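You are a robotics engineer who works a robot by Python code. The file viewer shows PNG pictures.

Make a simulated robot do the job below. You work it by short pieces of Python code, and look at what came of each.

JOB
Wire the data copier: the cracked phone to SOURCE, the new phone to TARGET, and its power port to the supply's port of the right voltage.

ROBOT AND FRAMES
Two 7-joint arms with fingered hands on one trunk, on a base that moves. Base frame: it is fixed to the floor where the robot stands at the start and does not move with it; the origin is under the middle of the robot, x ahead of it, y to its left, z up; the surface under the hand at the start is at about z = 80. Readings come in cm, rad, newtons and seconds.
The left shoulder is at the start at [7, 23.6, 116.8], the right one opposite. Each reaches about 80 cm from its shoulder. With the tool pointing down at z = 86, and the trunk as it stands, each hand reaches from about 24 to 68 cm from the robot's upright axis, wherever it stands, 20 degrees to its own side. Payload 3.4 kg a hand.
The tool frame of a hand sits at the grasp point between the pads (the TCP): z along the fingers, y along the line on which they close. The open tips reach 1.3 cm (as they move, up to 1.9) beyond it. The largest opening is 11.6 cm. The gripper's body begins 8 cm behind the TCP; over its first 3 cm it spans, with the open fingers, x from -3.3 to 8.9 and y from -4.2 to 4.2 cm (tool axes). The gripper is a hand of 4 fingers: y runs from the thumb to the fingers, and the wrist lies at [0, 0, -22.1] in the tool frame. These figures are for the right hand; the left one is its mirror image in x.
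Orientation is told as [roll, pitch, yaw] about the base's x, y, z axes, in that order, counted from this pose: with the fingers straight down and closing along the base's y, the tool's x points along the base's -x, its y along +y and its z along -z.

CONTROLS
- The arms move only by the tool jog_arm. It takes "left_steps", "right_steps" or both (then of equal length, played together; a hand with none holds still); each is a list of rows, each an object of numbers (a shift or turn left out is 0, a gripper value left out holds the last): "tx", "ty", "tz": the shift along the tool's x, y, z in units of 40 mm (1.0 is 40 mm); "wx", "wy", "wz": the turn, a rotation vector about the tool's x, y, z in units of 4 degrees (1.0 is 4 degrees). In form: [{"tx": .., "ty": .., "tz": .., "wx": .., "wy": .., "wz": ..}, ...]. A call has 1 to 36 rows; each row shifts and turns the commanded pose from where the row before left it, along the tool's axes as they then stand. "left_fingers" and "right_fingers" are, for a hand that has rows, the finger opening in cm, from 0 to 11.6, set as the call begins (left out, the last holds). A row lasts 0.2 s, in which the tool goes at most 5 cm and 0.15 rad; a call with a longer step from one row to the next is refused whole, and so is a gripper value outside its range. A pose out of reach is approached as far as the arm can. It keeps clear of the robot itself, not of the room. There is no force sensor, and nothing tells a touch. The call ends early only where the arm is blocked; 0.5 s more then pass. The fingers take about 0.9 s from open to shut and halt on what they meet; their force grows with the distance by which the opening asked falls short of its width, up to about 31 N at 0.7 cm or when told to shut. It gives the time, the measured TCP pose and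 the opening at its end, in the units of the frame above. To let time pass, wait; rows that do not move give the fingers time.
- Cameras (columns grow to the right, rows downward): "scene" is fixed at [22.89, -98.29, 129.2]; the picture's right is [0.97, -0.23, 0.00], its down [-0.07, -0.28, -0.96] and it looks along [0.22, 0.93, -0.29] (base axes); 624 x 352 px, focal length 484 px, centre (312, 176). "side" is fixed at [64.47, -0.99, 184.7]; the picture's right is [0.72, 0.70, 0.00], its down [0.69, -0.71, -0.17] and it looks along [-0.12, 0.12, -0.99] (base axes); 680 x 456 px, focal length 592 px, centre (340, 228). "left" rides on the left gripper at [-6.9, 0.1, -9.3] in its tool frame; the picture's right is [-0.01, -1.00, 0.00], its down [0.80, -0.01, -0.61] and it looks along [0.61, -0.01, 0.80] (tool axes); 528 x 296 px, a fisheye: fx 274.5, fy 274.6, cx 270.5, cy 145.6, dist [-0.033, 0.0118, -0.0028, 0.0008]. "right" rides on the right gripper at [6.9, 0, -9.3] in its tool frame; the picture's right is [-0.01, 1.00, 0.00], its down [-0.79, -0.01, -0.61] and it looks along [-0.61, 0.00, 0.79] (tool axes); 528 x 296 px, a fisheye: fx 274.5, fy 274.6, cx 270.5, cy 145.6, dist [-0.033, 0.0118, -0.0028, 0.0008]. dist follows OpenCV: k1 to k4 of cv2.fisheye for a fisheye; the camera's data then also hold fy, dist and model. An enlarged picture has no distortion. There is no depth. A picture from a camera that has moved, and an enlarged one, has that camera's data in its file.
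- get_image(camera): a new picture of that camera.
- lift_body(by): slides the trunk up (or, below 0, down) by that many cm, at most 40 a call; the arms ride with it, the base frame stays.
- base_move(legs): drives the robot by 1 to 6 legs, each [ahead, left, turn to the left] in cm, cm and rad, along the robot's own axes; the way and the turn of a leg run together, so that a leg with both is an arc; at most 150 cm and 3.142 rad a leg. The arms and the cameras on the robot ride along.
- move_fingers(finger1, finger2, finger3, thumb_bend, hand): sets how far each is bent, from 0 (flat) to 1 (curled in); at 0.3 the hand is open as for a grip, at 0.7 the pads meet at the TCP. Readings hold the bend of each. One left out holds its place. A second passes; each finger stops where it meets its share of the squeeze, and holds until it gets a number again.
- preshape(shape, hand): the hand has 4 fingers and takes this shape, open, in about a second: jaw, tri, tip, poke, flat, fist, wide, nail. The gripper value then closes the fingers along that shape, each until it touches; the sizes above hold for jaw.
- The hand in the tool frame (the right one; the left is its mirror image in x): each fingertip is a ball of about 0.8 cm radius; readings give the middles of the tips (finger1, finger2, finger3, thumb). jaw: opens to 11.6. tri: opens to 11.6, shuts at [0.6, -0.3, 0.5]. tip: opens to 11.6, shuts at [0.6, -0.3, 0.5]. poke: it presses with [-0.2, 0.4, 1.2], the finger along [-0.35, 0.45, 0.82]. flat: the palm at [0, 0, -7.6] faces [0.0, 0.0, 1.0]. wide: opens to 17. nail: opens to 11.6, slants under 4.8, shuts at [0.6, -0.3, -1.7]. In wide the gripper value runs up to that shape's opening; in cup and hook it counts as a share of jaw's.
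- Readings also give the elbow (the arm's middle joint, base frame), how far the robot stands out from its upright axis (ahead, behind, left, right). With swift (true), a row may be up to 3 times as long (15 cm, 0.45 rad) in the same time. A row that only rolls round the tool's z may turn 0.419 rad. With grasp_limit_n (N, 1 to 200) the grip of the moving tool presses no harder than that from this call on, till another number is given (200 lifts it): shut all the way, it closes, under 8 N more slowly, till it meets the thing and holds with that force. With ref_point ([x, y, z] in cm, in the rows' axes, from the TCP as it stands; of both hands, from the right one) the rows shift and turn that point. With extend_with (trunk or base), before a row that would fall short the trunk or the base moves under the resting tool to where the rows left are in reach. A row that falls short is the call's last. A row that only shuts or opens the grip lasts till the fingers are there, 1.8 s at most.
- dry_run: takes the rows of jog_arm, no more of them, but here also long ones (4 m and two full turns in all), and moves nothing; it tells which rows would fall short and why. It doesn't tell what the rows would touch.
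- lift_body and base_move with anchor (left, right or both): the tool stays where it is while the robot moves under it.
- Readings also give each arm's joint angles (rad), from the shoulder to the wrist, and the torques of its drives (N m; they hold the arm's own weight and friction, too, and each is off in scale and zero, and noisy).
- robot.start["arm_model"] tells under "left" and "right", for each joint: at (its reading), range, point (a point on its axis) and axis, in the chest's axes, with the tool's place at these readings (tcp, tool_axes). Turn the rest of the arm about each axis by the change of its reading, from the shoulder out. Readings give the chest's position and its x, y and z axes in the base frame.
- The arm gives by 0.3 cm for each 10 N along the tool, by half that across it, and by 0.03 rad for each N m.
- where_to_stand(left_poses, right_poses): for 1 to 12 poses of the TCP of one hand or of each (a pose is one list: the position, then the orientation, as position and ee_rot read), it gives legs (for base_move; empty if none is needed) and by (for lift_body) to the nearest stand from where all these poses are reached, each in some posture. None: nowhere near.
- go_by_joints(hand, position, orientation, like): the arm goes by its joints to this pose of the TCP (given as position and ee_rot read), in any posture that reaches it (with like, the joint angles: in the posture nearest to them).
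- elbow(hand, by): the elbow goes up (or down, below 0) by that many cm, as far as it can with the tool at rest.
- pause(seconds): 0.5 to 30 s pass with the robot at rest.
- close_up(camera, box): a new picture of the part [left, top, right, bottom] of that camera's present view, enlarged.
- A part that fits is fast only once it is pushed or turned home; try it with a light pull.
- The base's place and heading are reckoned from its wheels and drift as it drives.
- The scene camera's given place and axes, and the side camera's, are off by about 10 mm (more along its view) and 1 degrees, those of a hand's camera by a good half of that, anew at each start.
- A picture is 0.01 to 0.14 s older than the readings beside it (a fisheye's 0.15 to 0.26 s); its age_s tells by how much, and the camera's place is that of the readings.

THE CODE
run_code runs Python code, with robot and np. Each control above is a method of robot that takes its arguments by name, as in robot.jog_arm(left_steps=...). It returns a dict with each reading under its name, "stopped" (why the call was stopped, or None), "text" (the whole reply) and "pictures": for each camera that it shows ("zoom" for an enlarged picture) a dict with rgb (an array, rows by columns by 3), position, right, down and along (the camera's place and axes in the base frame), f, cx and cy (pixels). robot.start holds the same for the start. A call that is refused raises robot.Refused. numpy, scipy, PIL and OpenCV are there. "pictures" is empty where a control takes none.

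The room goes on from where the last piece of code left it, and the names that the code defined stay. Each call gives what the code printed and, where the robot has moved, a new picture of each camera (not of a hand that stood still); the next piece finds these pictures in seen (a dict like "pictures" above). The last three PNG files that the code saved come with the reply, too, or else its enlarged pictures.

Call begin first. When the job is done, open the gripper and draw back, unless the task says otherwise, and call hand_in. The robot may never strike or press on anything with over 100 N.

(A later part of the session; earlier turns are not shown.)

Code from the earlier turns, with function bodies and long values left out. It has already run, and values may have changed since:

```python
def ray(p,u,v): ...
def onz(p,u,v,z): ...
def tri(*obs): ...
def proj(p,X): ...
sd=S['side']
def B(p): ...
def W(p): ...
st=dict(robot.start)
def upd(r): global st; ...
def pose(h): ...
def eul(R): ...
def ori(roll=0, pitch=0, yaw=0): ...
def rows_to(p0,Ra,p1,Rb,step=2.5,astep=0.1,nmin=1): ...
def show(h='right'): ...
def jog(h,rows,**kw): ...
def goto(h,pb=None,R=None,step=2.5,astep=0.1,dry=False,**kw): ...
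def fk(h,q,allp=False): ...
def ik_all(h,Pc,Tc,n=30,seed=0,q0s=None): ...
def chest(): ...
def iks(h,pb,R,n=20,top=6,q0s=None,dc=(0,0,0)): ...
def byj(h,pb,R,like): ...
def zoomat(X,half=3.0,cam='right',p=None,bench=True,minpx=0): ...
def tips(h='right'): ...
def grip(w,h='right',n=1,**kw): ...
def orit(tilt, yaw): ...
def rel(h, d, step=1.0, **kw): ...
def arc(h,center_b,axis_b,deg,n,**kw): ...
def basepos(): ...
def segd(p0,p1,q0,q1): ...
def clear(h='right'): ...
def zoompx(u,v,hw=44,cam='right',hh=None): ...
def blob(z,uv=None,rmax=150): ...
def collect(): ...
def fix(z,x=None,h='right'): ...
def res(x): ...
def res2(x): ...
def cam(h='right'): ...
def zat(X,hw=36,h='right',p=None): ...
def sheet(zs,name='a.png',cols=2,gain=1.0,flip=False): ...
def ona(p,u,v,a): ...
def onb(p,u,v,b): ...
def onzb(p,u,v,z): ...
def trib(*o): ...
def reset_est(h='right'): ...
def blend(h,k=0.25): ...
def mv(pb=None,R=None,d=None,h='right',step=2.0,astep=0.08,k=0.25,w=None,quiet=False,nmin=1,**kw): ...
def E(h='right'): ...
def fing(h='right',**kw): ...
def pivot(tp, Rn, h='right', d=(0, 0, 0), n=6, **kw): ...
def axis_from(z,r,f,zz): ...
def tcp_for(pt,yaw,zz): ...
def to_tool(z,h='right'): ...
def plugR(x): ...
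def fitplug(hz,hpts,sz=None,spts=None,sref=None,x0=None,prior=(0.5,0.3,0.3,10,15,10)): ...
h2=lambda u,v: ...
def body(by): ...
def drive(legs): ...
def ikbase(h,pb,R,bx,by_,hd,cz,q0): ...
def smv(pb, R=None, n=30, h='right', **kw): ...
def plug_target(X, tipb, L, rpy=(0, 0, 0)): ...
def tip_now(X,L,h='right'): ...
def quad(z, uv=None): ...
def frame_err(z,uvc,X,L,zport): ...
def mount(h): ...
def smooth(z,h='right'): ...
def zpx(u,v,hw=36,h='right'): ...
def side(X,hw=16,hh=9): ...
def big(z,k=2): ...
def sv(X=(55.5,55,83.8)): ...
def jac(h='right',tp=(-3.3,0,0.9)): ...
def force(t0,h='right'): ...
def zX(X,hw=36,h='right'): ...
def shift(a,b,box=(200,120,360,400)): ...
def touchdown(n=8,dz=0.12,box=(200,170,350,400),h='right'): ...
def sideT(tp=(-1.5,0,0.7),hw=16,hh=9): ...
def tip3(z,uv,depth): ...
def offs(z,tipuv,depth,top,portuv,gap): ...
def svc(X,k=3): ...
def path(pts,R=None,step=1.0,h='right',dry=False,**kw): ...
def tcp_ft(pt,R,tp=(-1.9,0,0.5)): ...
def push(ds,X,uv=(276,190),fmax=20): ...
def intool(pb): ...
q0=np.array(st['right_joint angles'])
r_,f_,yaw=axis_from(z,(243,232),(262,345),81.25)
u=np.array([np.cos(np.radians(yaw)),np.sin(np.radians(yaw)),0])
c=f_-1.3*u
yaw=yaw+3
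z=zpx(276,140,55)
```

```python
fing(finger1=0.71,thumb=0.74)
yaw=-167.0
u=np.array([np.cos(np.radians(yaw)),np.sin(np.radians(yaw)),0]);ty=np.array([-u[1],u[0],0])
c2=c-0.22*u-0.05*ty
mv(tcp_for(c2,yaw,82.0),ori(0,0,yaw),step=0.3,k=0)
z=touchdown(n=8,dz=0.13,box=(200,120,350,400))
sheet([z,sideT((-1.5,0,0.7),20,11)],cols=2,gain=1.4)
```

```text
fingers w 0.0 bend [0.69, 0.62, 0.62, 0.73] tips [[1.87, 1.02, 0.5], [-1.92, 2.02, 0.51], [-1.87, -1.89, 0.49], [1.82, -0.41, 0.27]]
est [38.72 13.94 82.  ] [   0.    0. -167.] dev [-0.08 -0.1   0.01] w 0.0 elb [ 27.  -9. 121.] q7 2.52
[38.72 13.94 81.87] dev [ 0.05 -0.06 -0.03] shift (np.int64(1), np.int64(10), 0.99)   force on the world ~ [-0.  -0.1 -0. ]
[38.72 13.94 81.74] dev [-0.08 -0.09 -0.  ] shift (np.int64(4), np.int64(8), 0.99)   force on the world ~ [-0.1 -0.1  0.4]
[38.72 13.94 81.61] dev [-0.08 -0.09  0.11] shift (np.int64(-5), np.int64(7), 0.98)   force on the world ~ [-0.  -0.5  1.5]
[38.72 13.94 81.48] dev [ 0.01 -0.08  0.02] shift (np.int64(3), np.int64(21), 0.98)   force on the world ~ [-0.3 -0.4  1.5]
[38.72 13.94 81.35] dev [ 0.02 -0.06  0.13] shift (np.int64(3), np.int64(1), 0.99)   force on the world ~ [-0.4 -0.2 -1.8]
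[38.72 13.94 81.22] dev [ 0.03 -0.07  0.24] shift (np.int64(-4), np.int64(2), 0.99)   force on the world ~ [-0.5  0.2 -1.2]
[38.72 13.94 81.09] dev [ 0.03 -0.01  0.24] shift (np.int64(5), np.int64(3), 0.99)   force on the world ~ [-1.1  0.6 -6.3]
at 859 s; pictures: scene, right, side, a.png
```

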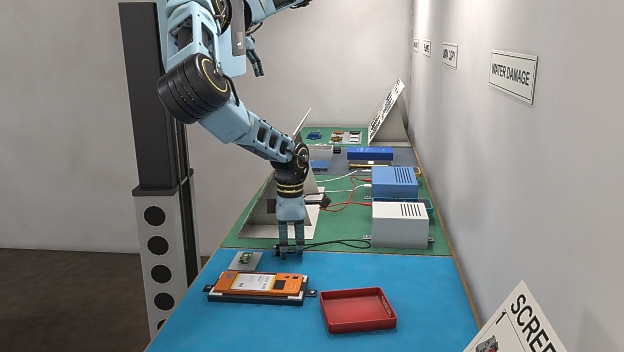

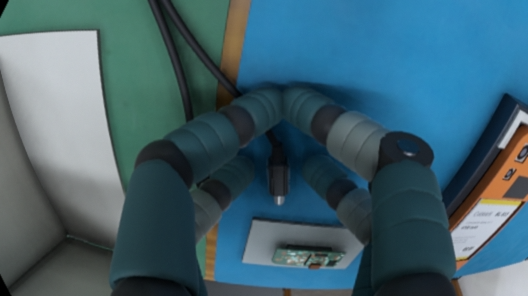

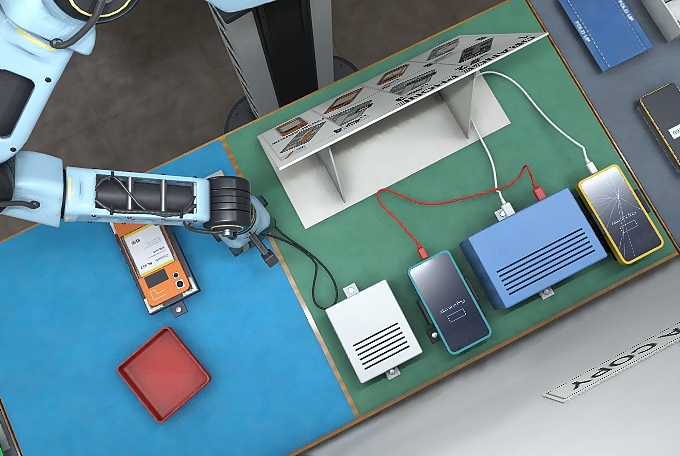

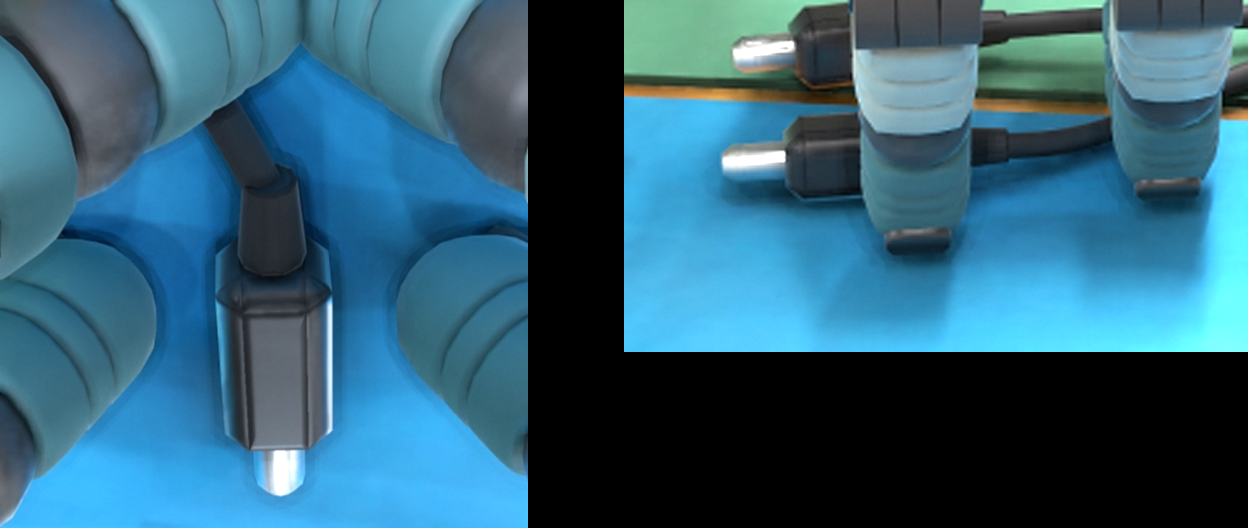

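```python
mv(d=[0,0,0.5],step=0.2,k=0)
mv(d=0.42*u,step=0.2,k=0)
mv(d=[0,0,-0.13],step=0.2,k=0)
fing(finger2=0.69,finger3=0.69)
A=[zpx(276,170,45),sideT((-1.5,0,0.7),20,11)]
grip(0,n=2,grasp_limit_n=15)
A+=[zpx(276,170,45),sideT((-1.5,0,0.7),20,11)]
sheet(A,cols=2,gain=1.4)
```

```text
est [38.72 13.94 81.59] [   0.    0. -167.] dev [ 0.09 -0.15 -0.03] w 0.0 elb [ 27.  -9. 120.] q7 2.52
est [38.31 13.85 81.59] [   0.    0. -167.] dev [-0.11  0.06  0.05] w 0.0 elb [ 27.  -9. 121.] q7 2.52
est [38.31 13.85 81.46] [   0.    0. -167.] dev [-0.09 -0.26  0.14] w 0.0 elb [ 27.  -9. 121.] q7 2.52
fingers w 0.0 bend [0.7, 0.67, 0.68, 0.72] tips [[1.89, 0.76, 0.32], [-1.87, 1.18, 0.48], [-1.94, -1.13, 0.54], [1.87, -0.48, 0.28]]
jaw w 0.14 bend [0.71, 0.68, 0.68, 0.73] tips [[1.93, 0.59, 0.34], [-1.92, 1.1, 0.54], [-1.85, -0.95, 0.49], [1.77, -0.43, 0.33]]
at 863 s; pictures: scene, right, side, a.png
```

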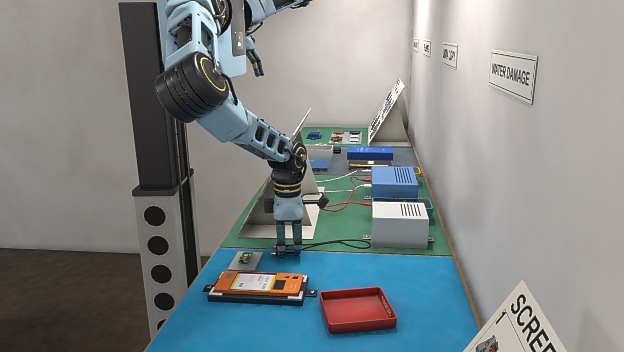

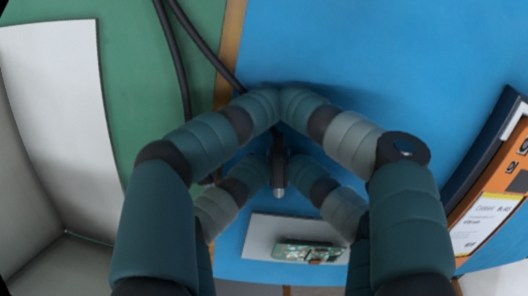

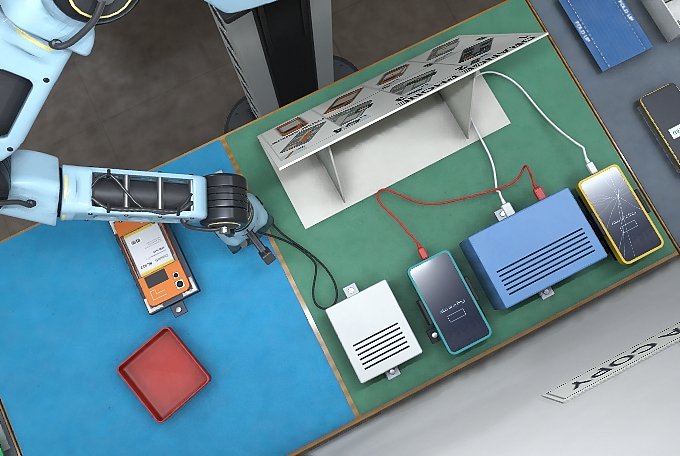

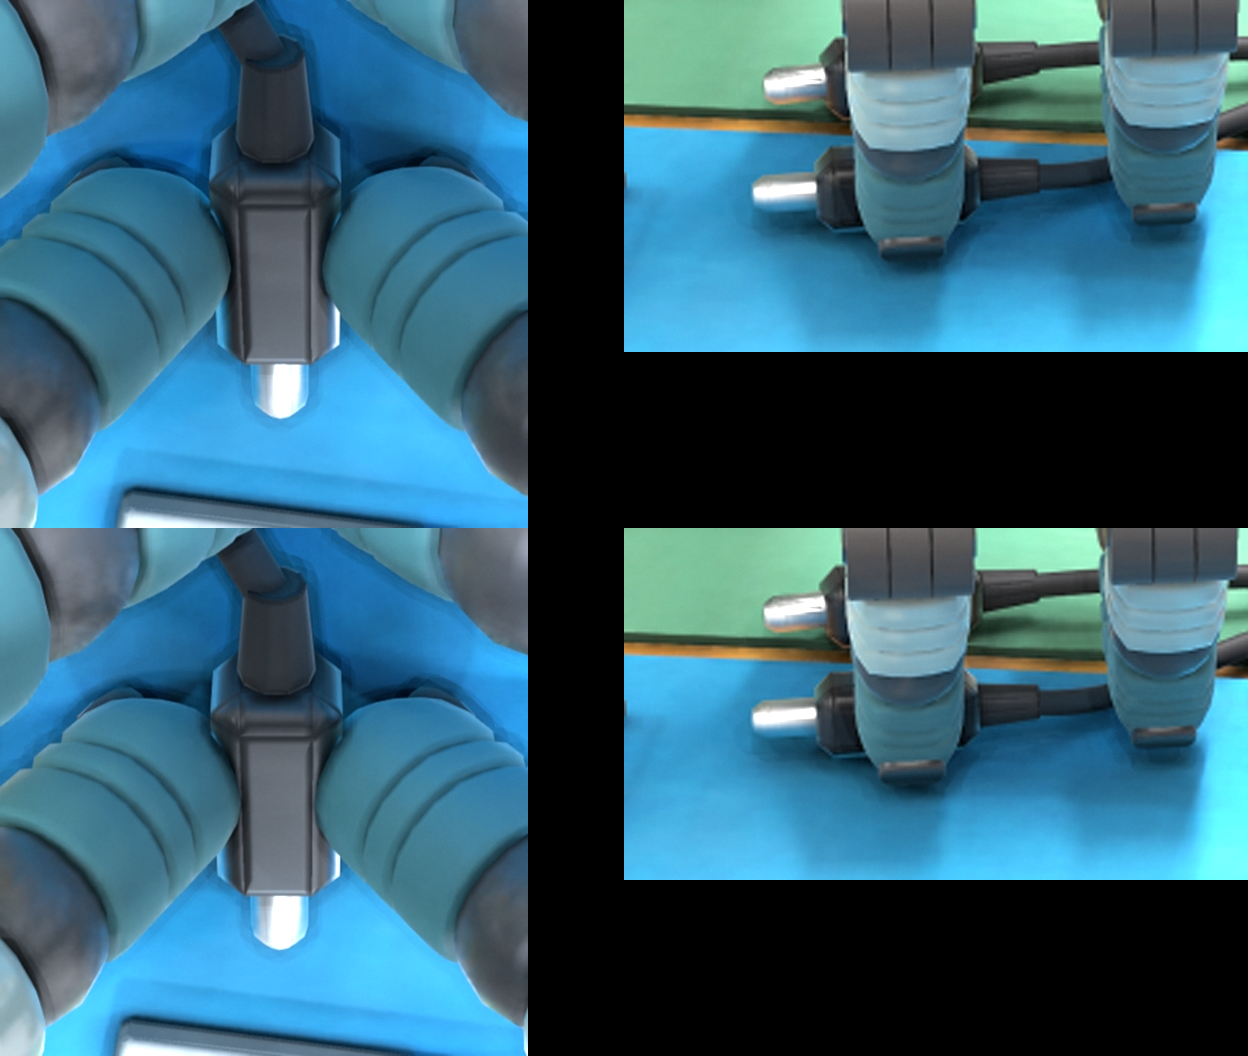

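```python
mv(d=[0.3,-0.3,1.5],step=0.3)
tips()
A=[zpx(276,170,45),sideT((-1.5,0,0.7),20,11)]
smv([46,11.5,88],ori(0,0,-140),n=16)
tips()
smv([48.5,15,90],ori(0,0,-70),n=18)
clear()
A+=[zpx(276,170,45),sideT((-1.5,0,0.7),20,11)]
sheet(A,cols=2,gain=1.4)
```

```text
est [38.61 13.51 82.91] [   0.04   -0.03 -167.01] dev [-0.   -0.14 -0.19] w 0.14 elb [ 27.  -9. 122.] q7 2.52
jaw w 0.14 bend [0.71, 0.68, 0.69, 0.73] tips [[1.93, 0.59, 0.34], [-1.92, 1.1, 0.54], [-1.85, -0.95, 0.49], [1.77, -0.43, 0.33]]
right t 868.7 bench p [45.85 11.46 88.1 ] rpy [   0.     -0.11 -139.98] w 0.14 elbow [ 29.49 -10.05 124.42] wrist [ 45.88  11.49 110.2 ] q [ 0.48  1.23 -1.2   2.04  0.93 -1.15  1.87]
jaw w 0.14 bend [0.71, 0.68, 0.69, 0.73] tips [[1.93, 0.59, 0.34], [-1.92, 1.1, 0.54], [-1.85, -0.95, 0.49], [1.77, -0.43, 0.33]]
right t 872.5 bench p [48.44 14.92 89.97] rpy [ -0.17  -0.06 -70.25] w 0.14 elbow [ 31.84  -8.18 123.43] wrist [ 48.5   14.96 112.07] q [ 0.64  1.13 -1.27  2.01  0.98 -1.25  0.69]
to sign top: forearm axis 14.3  hand axis 13.1
at 873 s; pictures: scene, right, side, a.png
```

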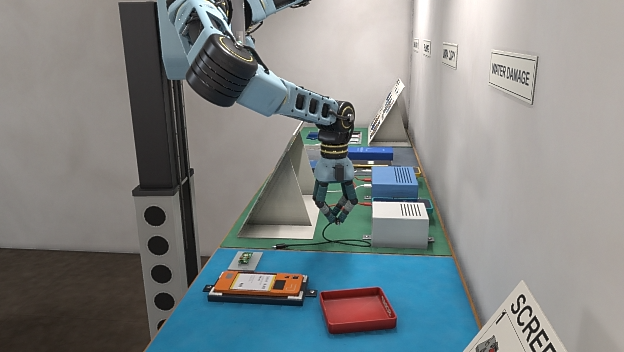

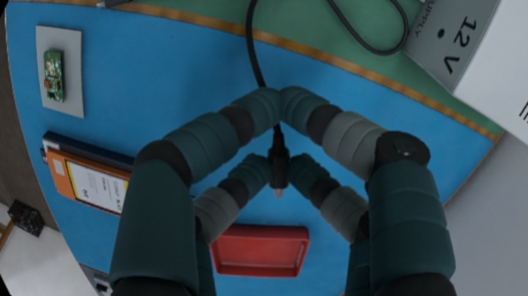

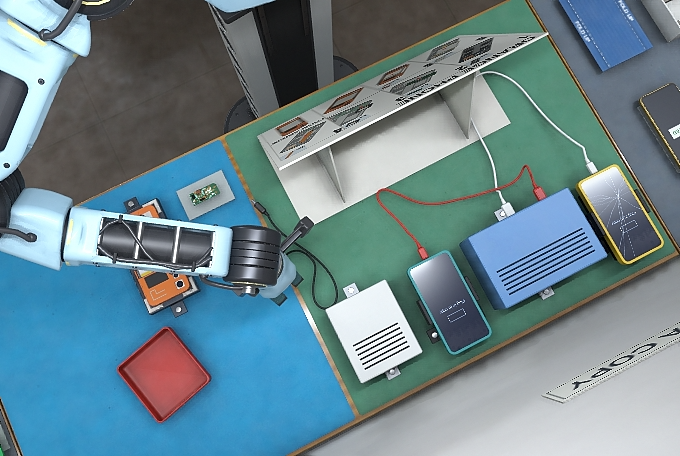

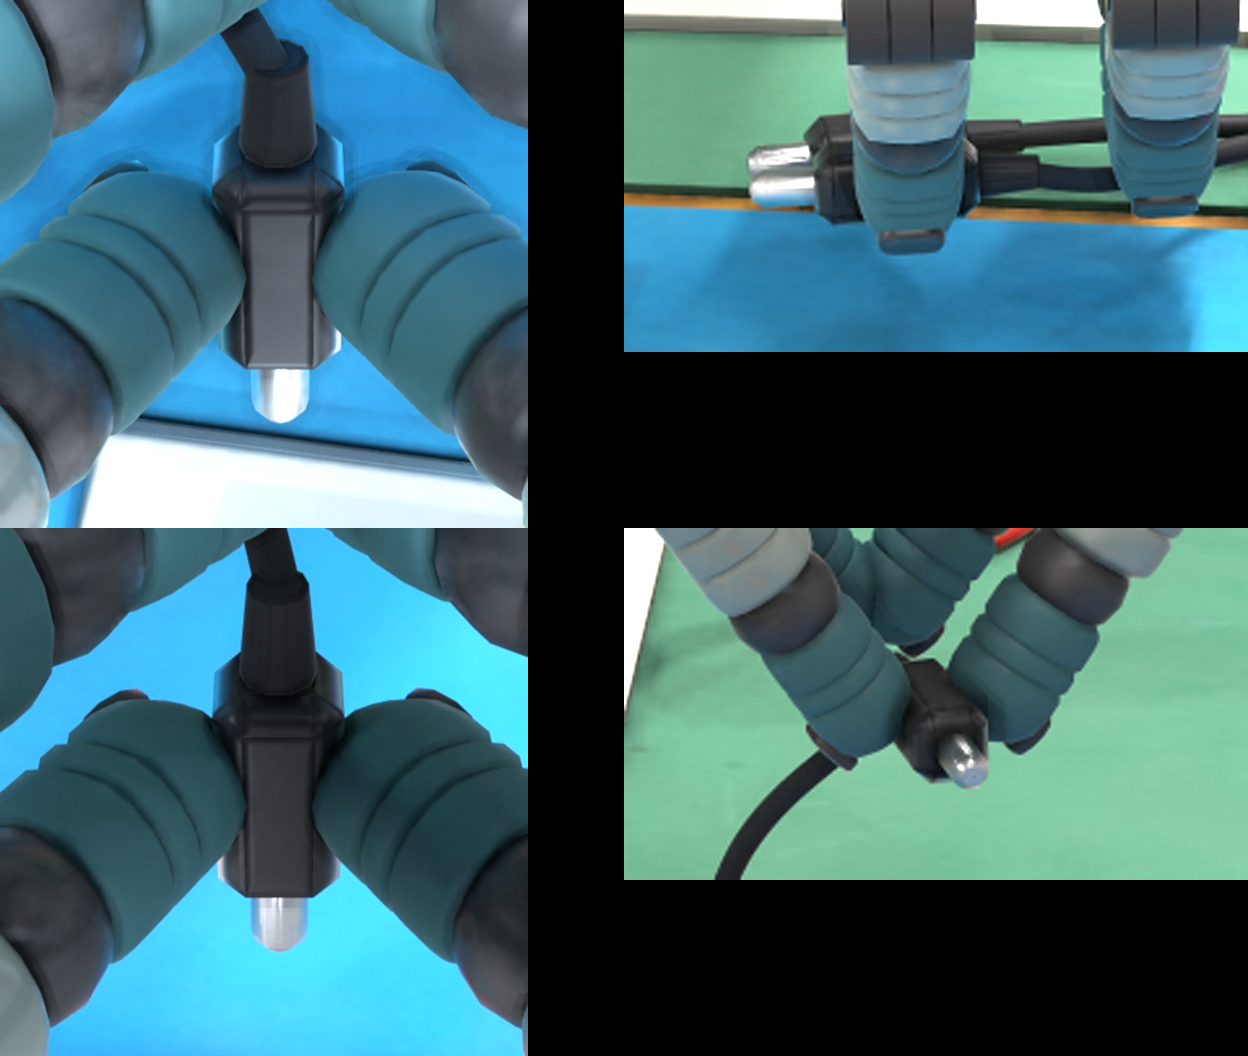

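```python
smv([48,24,92.5],ori(0,0,-20),n=18)
clear()
drive([[0,0,np.radians(14)]])
clear()
smv([48.5,47.5,89],ori(0,0,0),n=20)
smv([50.3,48.6,85.0],ori(0,0,0),n=10)
tips();clear()
X=[56.0,48.4,84.0]
z=zpx(278,205,45);s=side([54,48.4,84],18,10)
sheet([z,s],cols=2,gain=1.3)
```

```text
right t 876.5 bench p [48.09 23.98 92.53] rpy [ -0.46   0.17 -20.23] w 0.14 elbow [ 36.88  -3.73 121.31] wrist [ 48.21  24.12 114.63] q [ 0.81  0.89 -1.39  2.03  0.96 -1.41  0.05]
to sign top: forearm axis 13.5  hand axis 11.3
right t 877.9 bench p [50.15 33.63 92.52] rpy [-0.34  0.11 -6.02] w 0.14 elbow [ 46.04   4.03 121.29] wrist [ 50.21  33.75 114.62] q [ 0.81  0.89 -1.39  2.03  0.96 -1.41  0.04]
base (array([10.63, 36.91]), np.float64(21.362648062470964))
to sign top: forearm axis 15.8  hand axis 13.3
right t 882.3 bench p [48.41 47.6  89.13] rpy [ 0.   -0.23 -0.35] w 0.14 elbow [ 46.65  17.62 116.8 ] wrist [ 48.32  47.6  111.23] q [ 0.84  0.37 -1.44  1.61  0.88 -1.45  0.03]
right t 884.7 bench p [50.18 48.61 85.08] rpy [-0.17 -0.17  0.28] w 0.14 elbow [ 46.04  19.58 116.04] wrist [ 50.12  48.67 107.18] q [ 0.82  0.29 -1.46  1.39  0.87 -1.34 -0.07]
jaw w 0.14 bend [0.71, 0.68, 0.69, 0.73] tips [[1.93, 0.59, 0.34], [-1.92, 1.1, 0.54], [-1.85, -0.95, 0.49], [1.77, -0.43, 0.33]]
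to sign top: forearm axis 12.4  hand axis 13.2
at 885 s; pictures: scene, right, left, side, a.png
```

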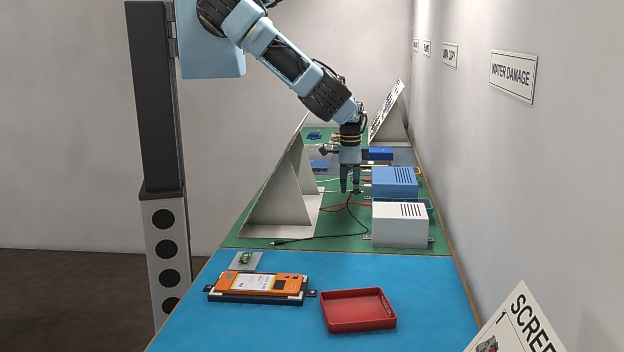

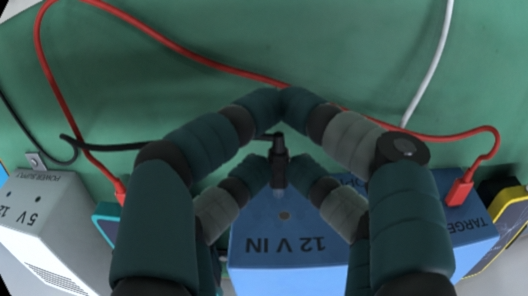

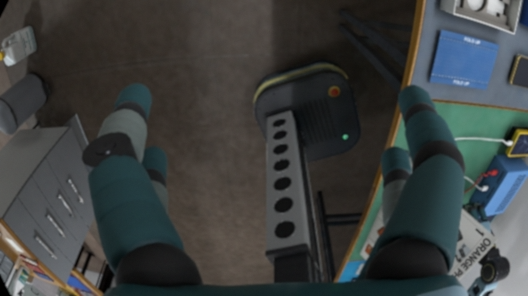

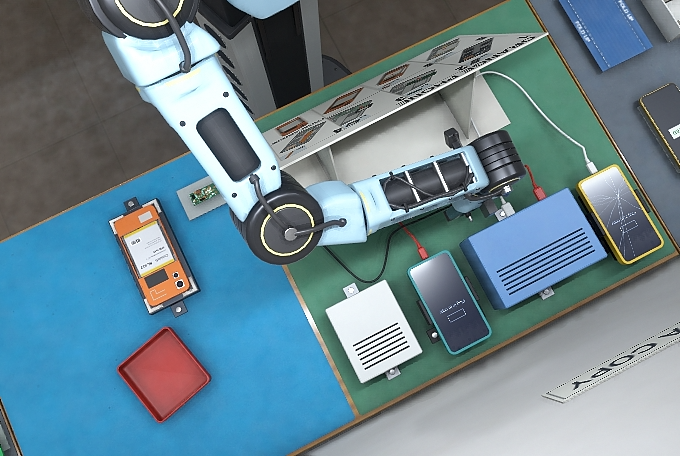

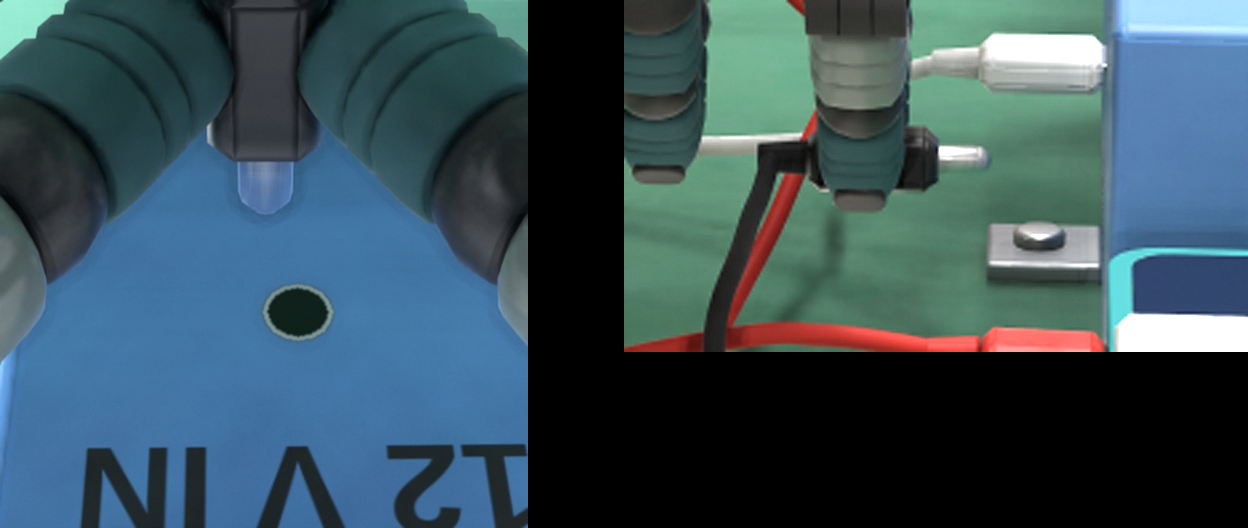

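```python
print(z['f'],s['f'])
m=offs(z,(265,200),15.0,0.0,(298,312),2.06)
mv(d=[0.4,m[1],m[2]],step=0.25,k=0)
mv(d=[1.1,0,0],step=0.25,k=0)
z=zpx(278,195,36);s=side([55,48.4,84],13,7)
sheet([z,s],cols=2,gain=1.3)
```

```text
1487.3 7736.9
tip [54.33 48.73 84.39] port [56.39 49.13 84.19] move [ 2.06  0.39 -0.2 ]
est [50.67 49.   84.82] [-0.04 -0.04  0.07] dev [-0.03  0.05  0.05] w 0.14 elb [ 46.  20. 116.] q7 -0.09
est [51.77 49.   84.82] [-0.04 -0.04  0.07] dev [-0.04  0.05 -0.04] w 0.14 elb [ 46.  20. 117.] q7 -0.12
at 887 s; pictures: scene, right, side, a.png
```

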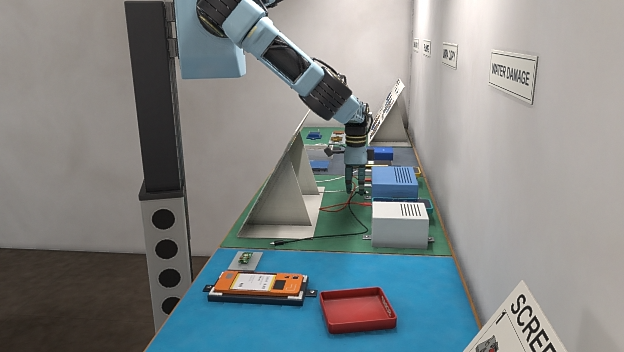

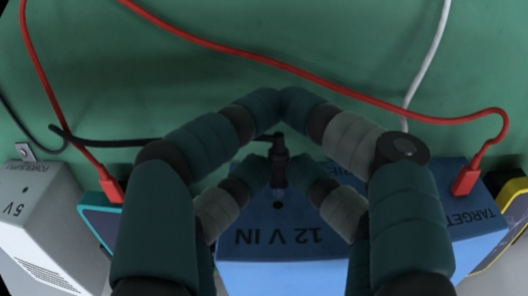

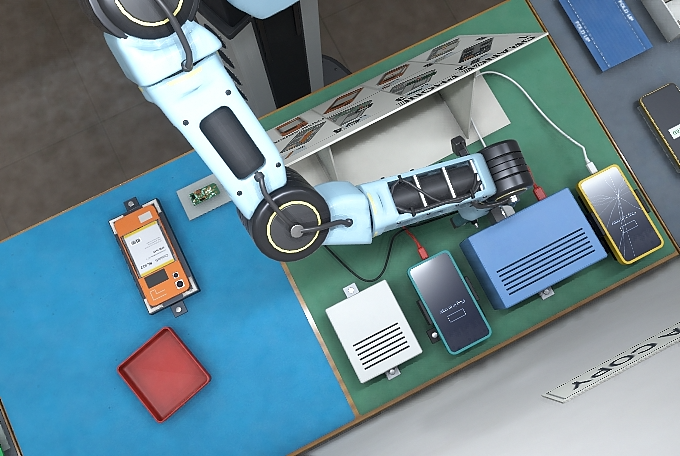

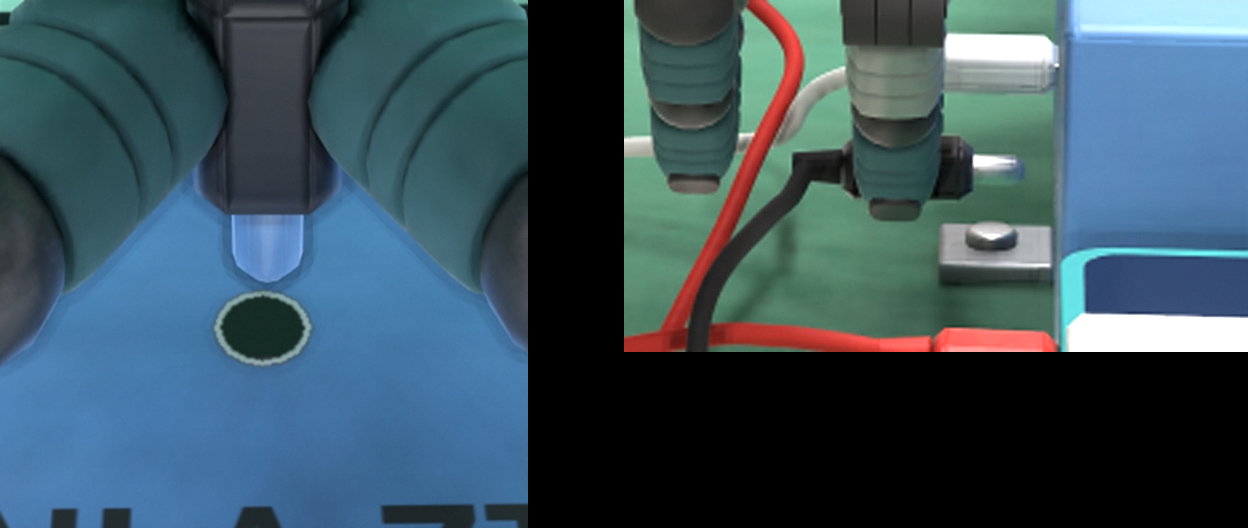

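```python
m=offs(z,(267,266),15.2,0.0,(263,328),0.58)
mv(d=[0.35,m[1],m[2]],step=0.15,k=0)
A=[zpx(278,195,36),side([55,48.4,84],13,7)]
T0=list(st['right_joint torques'])
X=[55,48.4,84]
push([0.2,0.2,0.2,0.2],X,uv=(278,195),fmax=7)
sheet(A+[zpx(278,195,36),side(X,13,7)],cols=2,gain=1.3)
```

```text
tip [56.   49.13 84.06] port [56.58 49.1  84.21] move [ 0.58 -0.03  0.14]
est [52.12 48.97 84.96] [-0.04 -0.04  0.07] dev [-0.17  0.01  0.1 ] w 0.14 elb [ 46.  20. 116.] q7 -0.13
[52.32 48.97 84.96] dev [-0.05  0.03  0.03]   force on the world ~ [-0.2 -0.1  0.3]
[52.52 48.97 84.96] dev [-0.24  0.17  0.  ]   force on the world ~ [ 1.2  0.6 -0.6]
[52.72 48.97 84.96] dev [-0.09  0.05  0.03]   force on the world ~ [ 3.   1.1 -0.2]
[52.92 48.97 84.96] dev [-0.34  0.14  0.03]   force on the world ~ [ 4.4  0.7 -0.7]
at 891 s; pictures: scene, right, side, a.png
```

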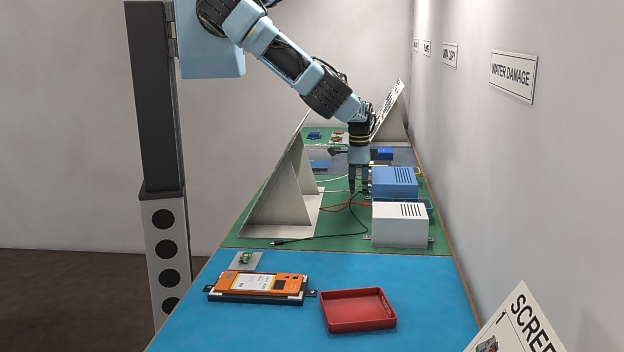

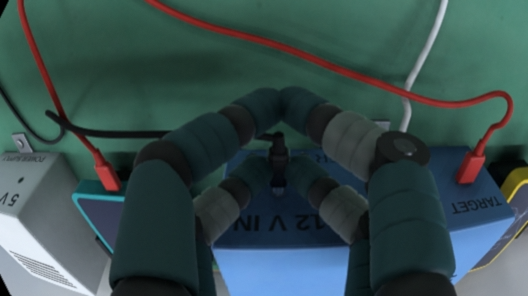

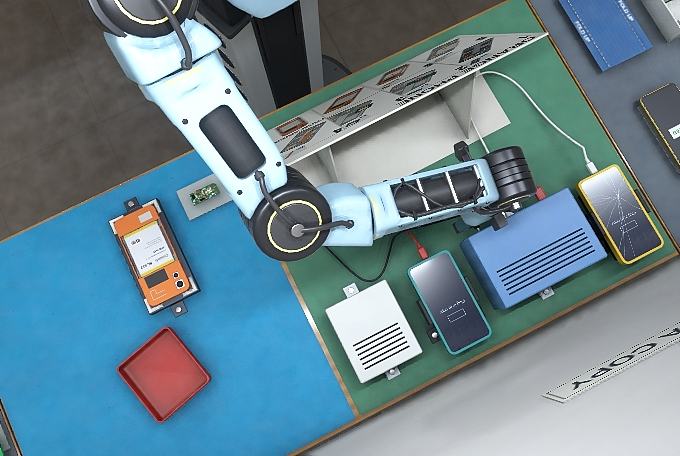

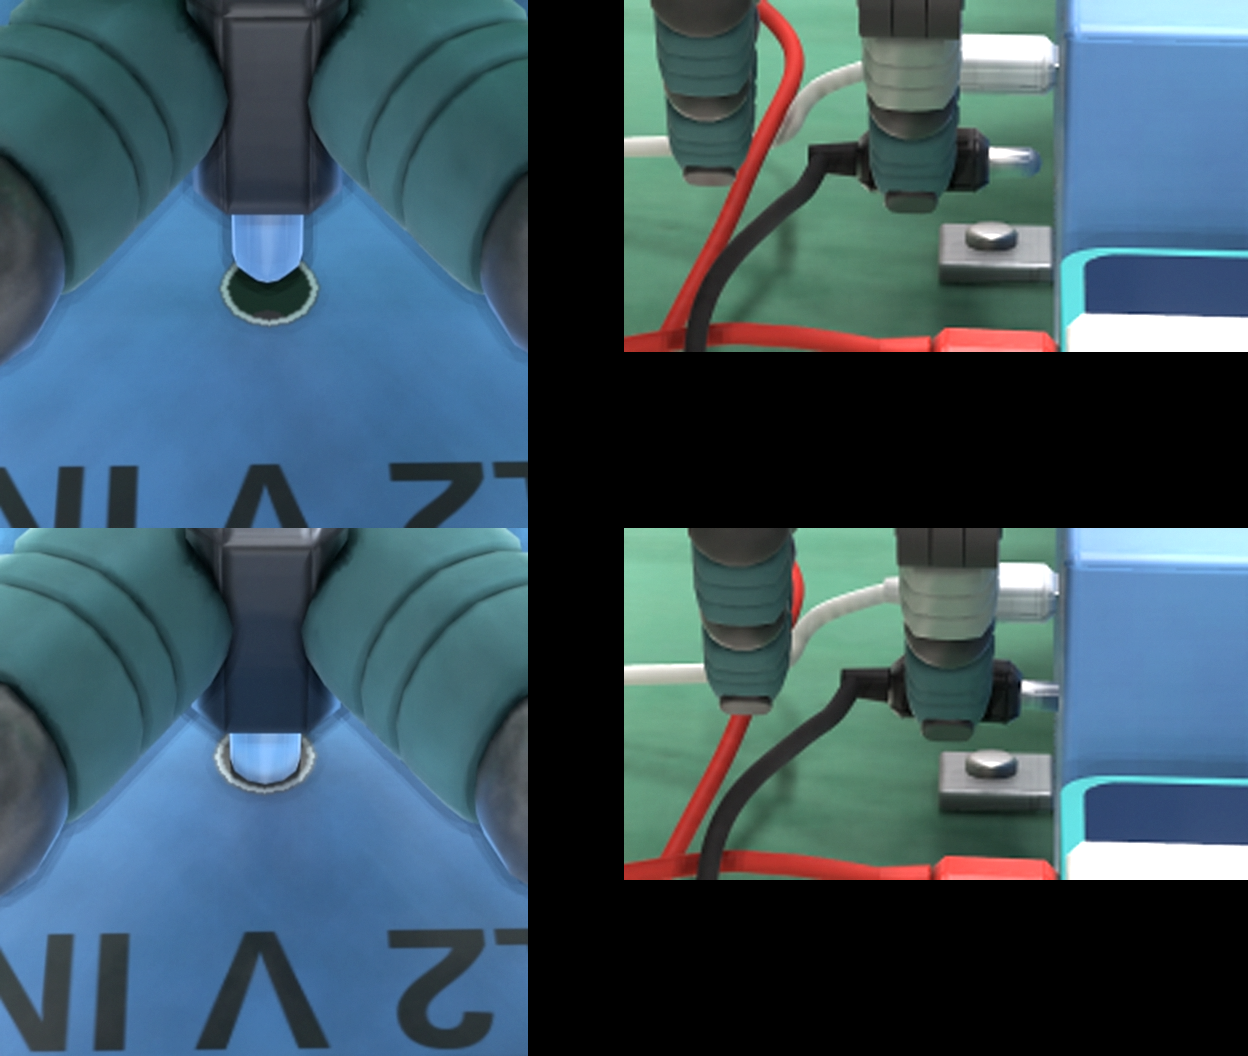

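```python
push([[0.2,0,-0.05],[0.2,0,-0.05],0.2,0.2],X,uv=(278,195),fmax=12)
```

```text
[53.12 48.97 84.91] dev [-0.34 -0.05  0.  ]   force on the world ~ [ 6.2  0.7 -0.6]
[53.32 48.97 84.86] dev [-0.52 -0.02  0.02]   force on the world ~ [ 9.   1.3 -1.7]
[53.52 48.97 84.86] dev [-0.56  0.15  0.12]   force on the world ~ [10.9  1.6 -2.3]
[53.72 48.97 84.86] dev [-0.71  0.15  0.14]   force on the world ~ [12.4  1.6 -1.3]
at 894 s; pictures: scene, right, side, a.png
```

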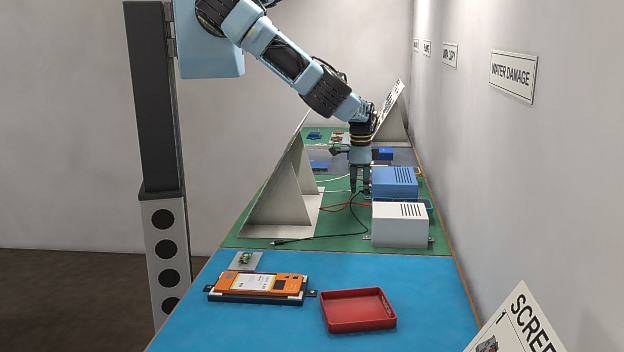

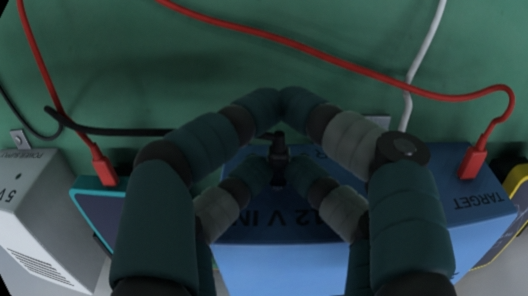

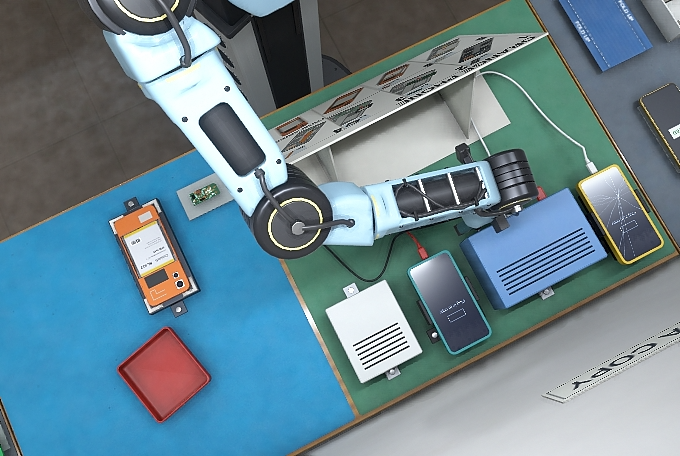

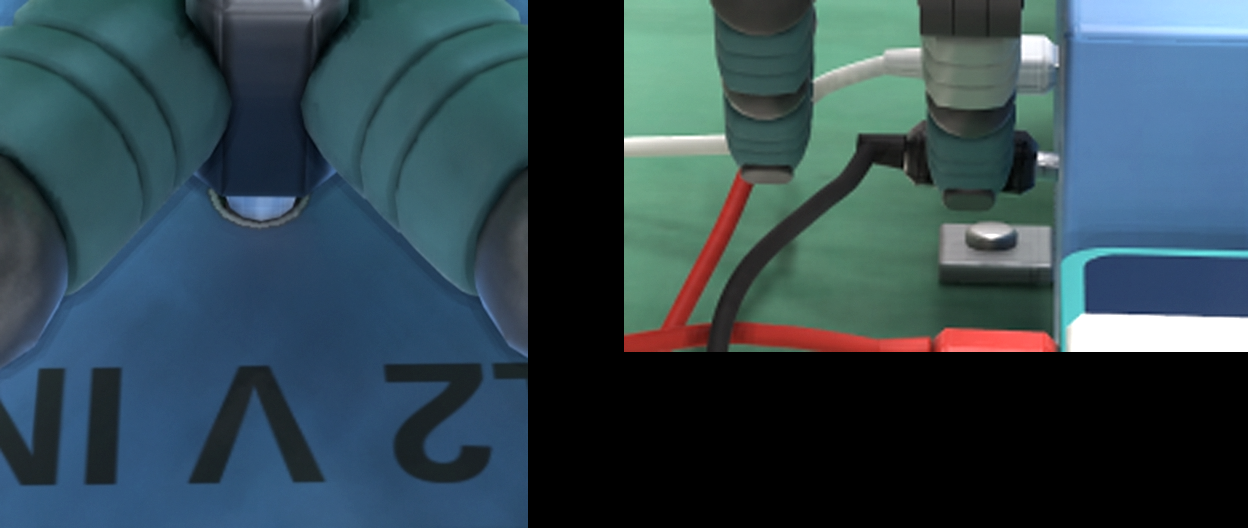

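```python
push([[0.05,-0.04,-0.15],[0.2,0,-0.03],0.2],X,uv=(278,195),fmax=16)
```

```text
[53.77 48.93 84.71] dev [-0.39  0.17  0.22]   force on the world ~ [ 8.3  1.6 -3.2]
[53.97 48.93 84.68] dev [-0.55  0.17  0.25]   force on the world ~ [10.8  2.1 -3.1]
[54.17 48.93 84.68] dev [-0.75  0.14  0.19]   force on the world ~ [14.1  1.8 -2.7]
at 896 s; pictures: scene, right, side, a.png
```

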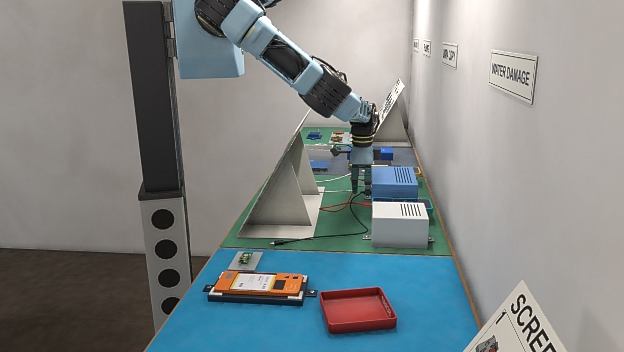

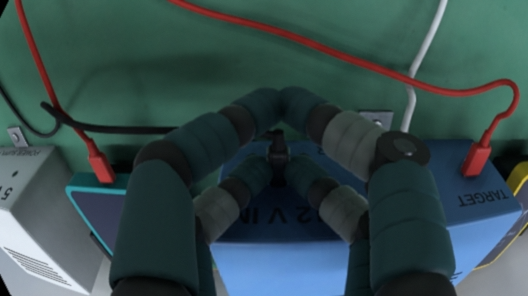

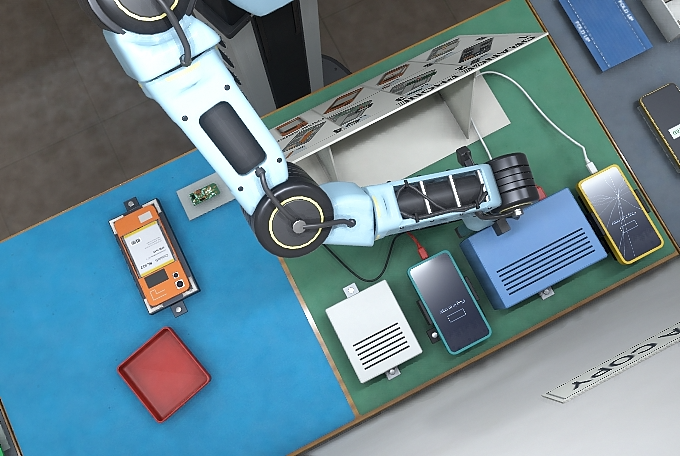

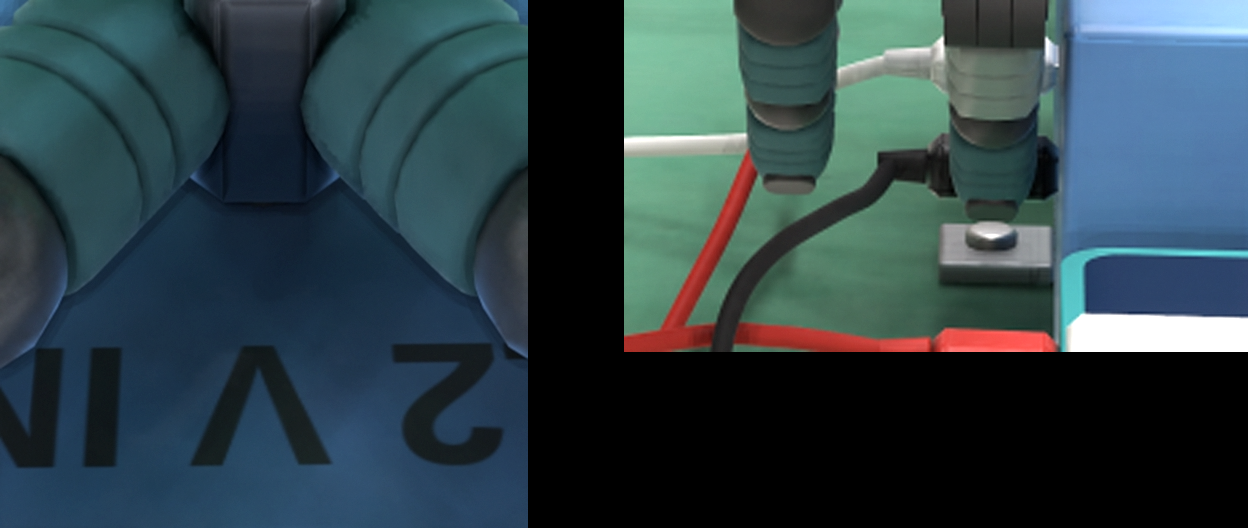

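```python
push([0.15],X,uv=(278,195),fmax=30)
s1=side(X,13,7)
push([[-0.45,0.03,0.08],[-0.4,0,0.05],-0.25,-0.15],X,uv=(278,195),fmax=30)
sheet([s1,side(X,13,7)],cols=2,gain=1.3)
```

```text
(off by [-0.84  0.19  0.07] )
[54.32 48.93 84.68] dev [-0.84  0.19  0.07]   force on the world ~ [14.3  0.8 -2.7]
[53.87 48.96 84.76] dev [-0.39  0.17 -0.02]   force on the world ~ [ 8.2 -0.3 -1.2]
[53.47 48.96 84.81] dev [0.02 0.22 0.05]   force on the world ~ [-0.2  0.1 -1.5]
[53.22 48.96 84.81] dev [0.19 0.2  0.05]   force on the world ~ [-5.7 -1.3 -0.1]
[53.07 48.96 84.81] dev [0.33 0.2  0.04]   force on the world ~ [-5.9 -1.  -1. ]
at 900 s; pictures: scene, left, side, a.png
```

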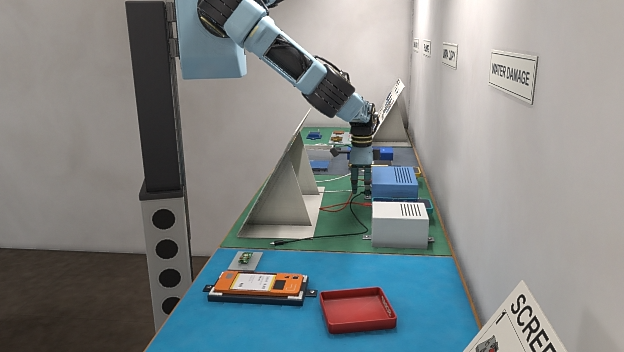

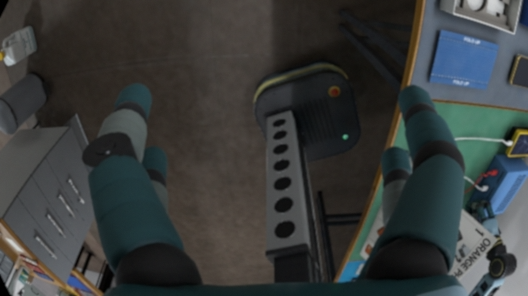

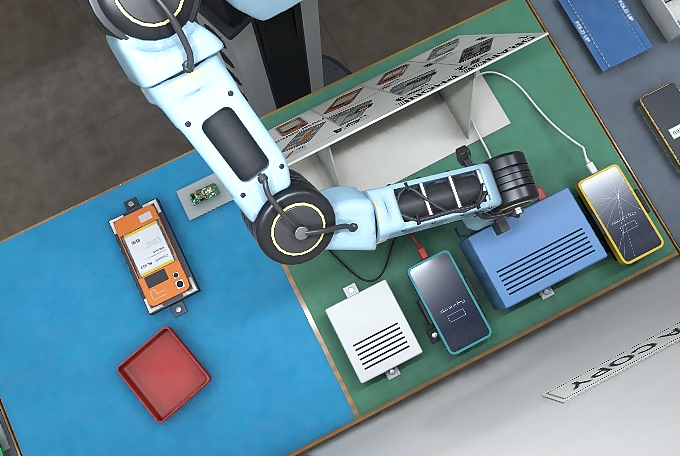

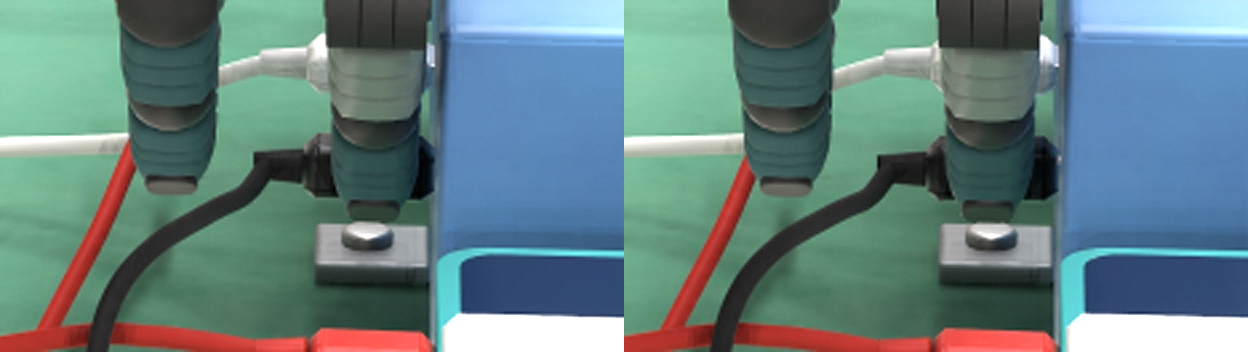

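```python
push([0.45,0.3],X,uv=(278,195),fmax=30)
push([-0.33],X,uv=(278,195),fmax=30)
grip(2.2,n=3)
mv(d=[-0.5,0,1.5],step=0.35)
mv(d=[-1.0,0,6.0],step=0.8)
s1=side(X,13,7)
sheet([s1,zoompx(300,232,60,'side',42),zoompx(285,238,24,'scene',13)],cols=2,gain=1.2)
```

```text
[53.52 48.96 84.81] dev [-0.07  0.2   0.01]   force on the world ~ [-1.1 -0.3  0.6]
[53.82 48.96 84.81] dev [-0.34  0.    0.09]   force on the world ~ [ 4.7  1.1 -1.7]
[53.49 48.96 84.81] dev [-0.04 -0.    0.08]   force on the world ~ [ 2.2  0.6 -2.1]
jaw w 2.26 bend [0.63, 0.63, 0.63, 0.62] tips [[1.93, 1.88, 0.39], [-1.89, 1.99, 0.36], [-1.89, -1.87, 0.42], [1.8, -1.87, 0.39]]
est [52.97 48.97 86.26] [-0.09 -0.02  0.11] dev [-0.1   0.04 -0.2 ] w 2.26 elb [ 47.  20. 117.] q7 -0.13
est [51.96 48.98 92.27] [-0.1   0.    0.14] dev [-0.01  0.07  0.03] w 2.26 elb [ 48.  19. 119.] q7 -0.06
at 907 s; pictures: scene, right, side, a.png
```

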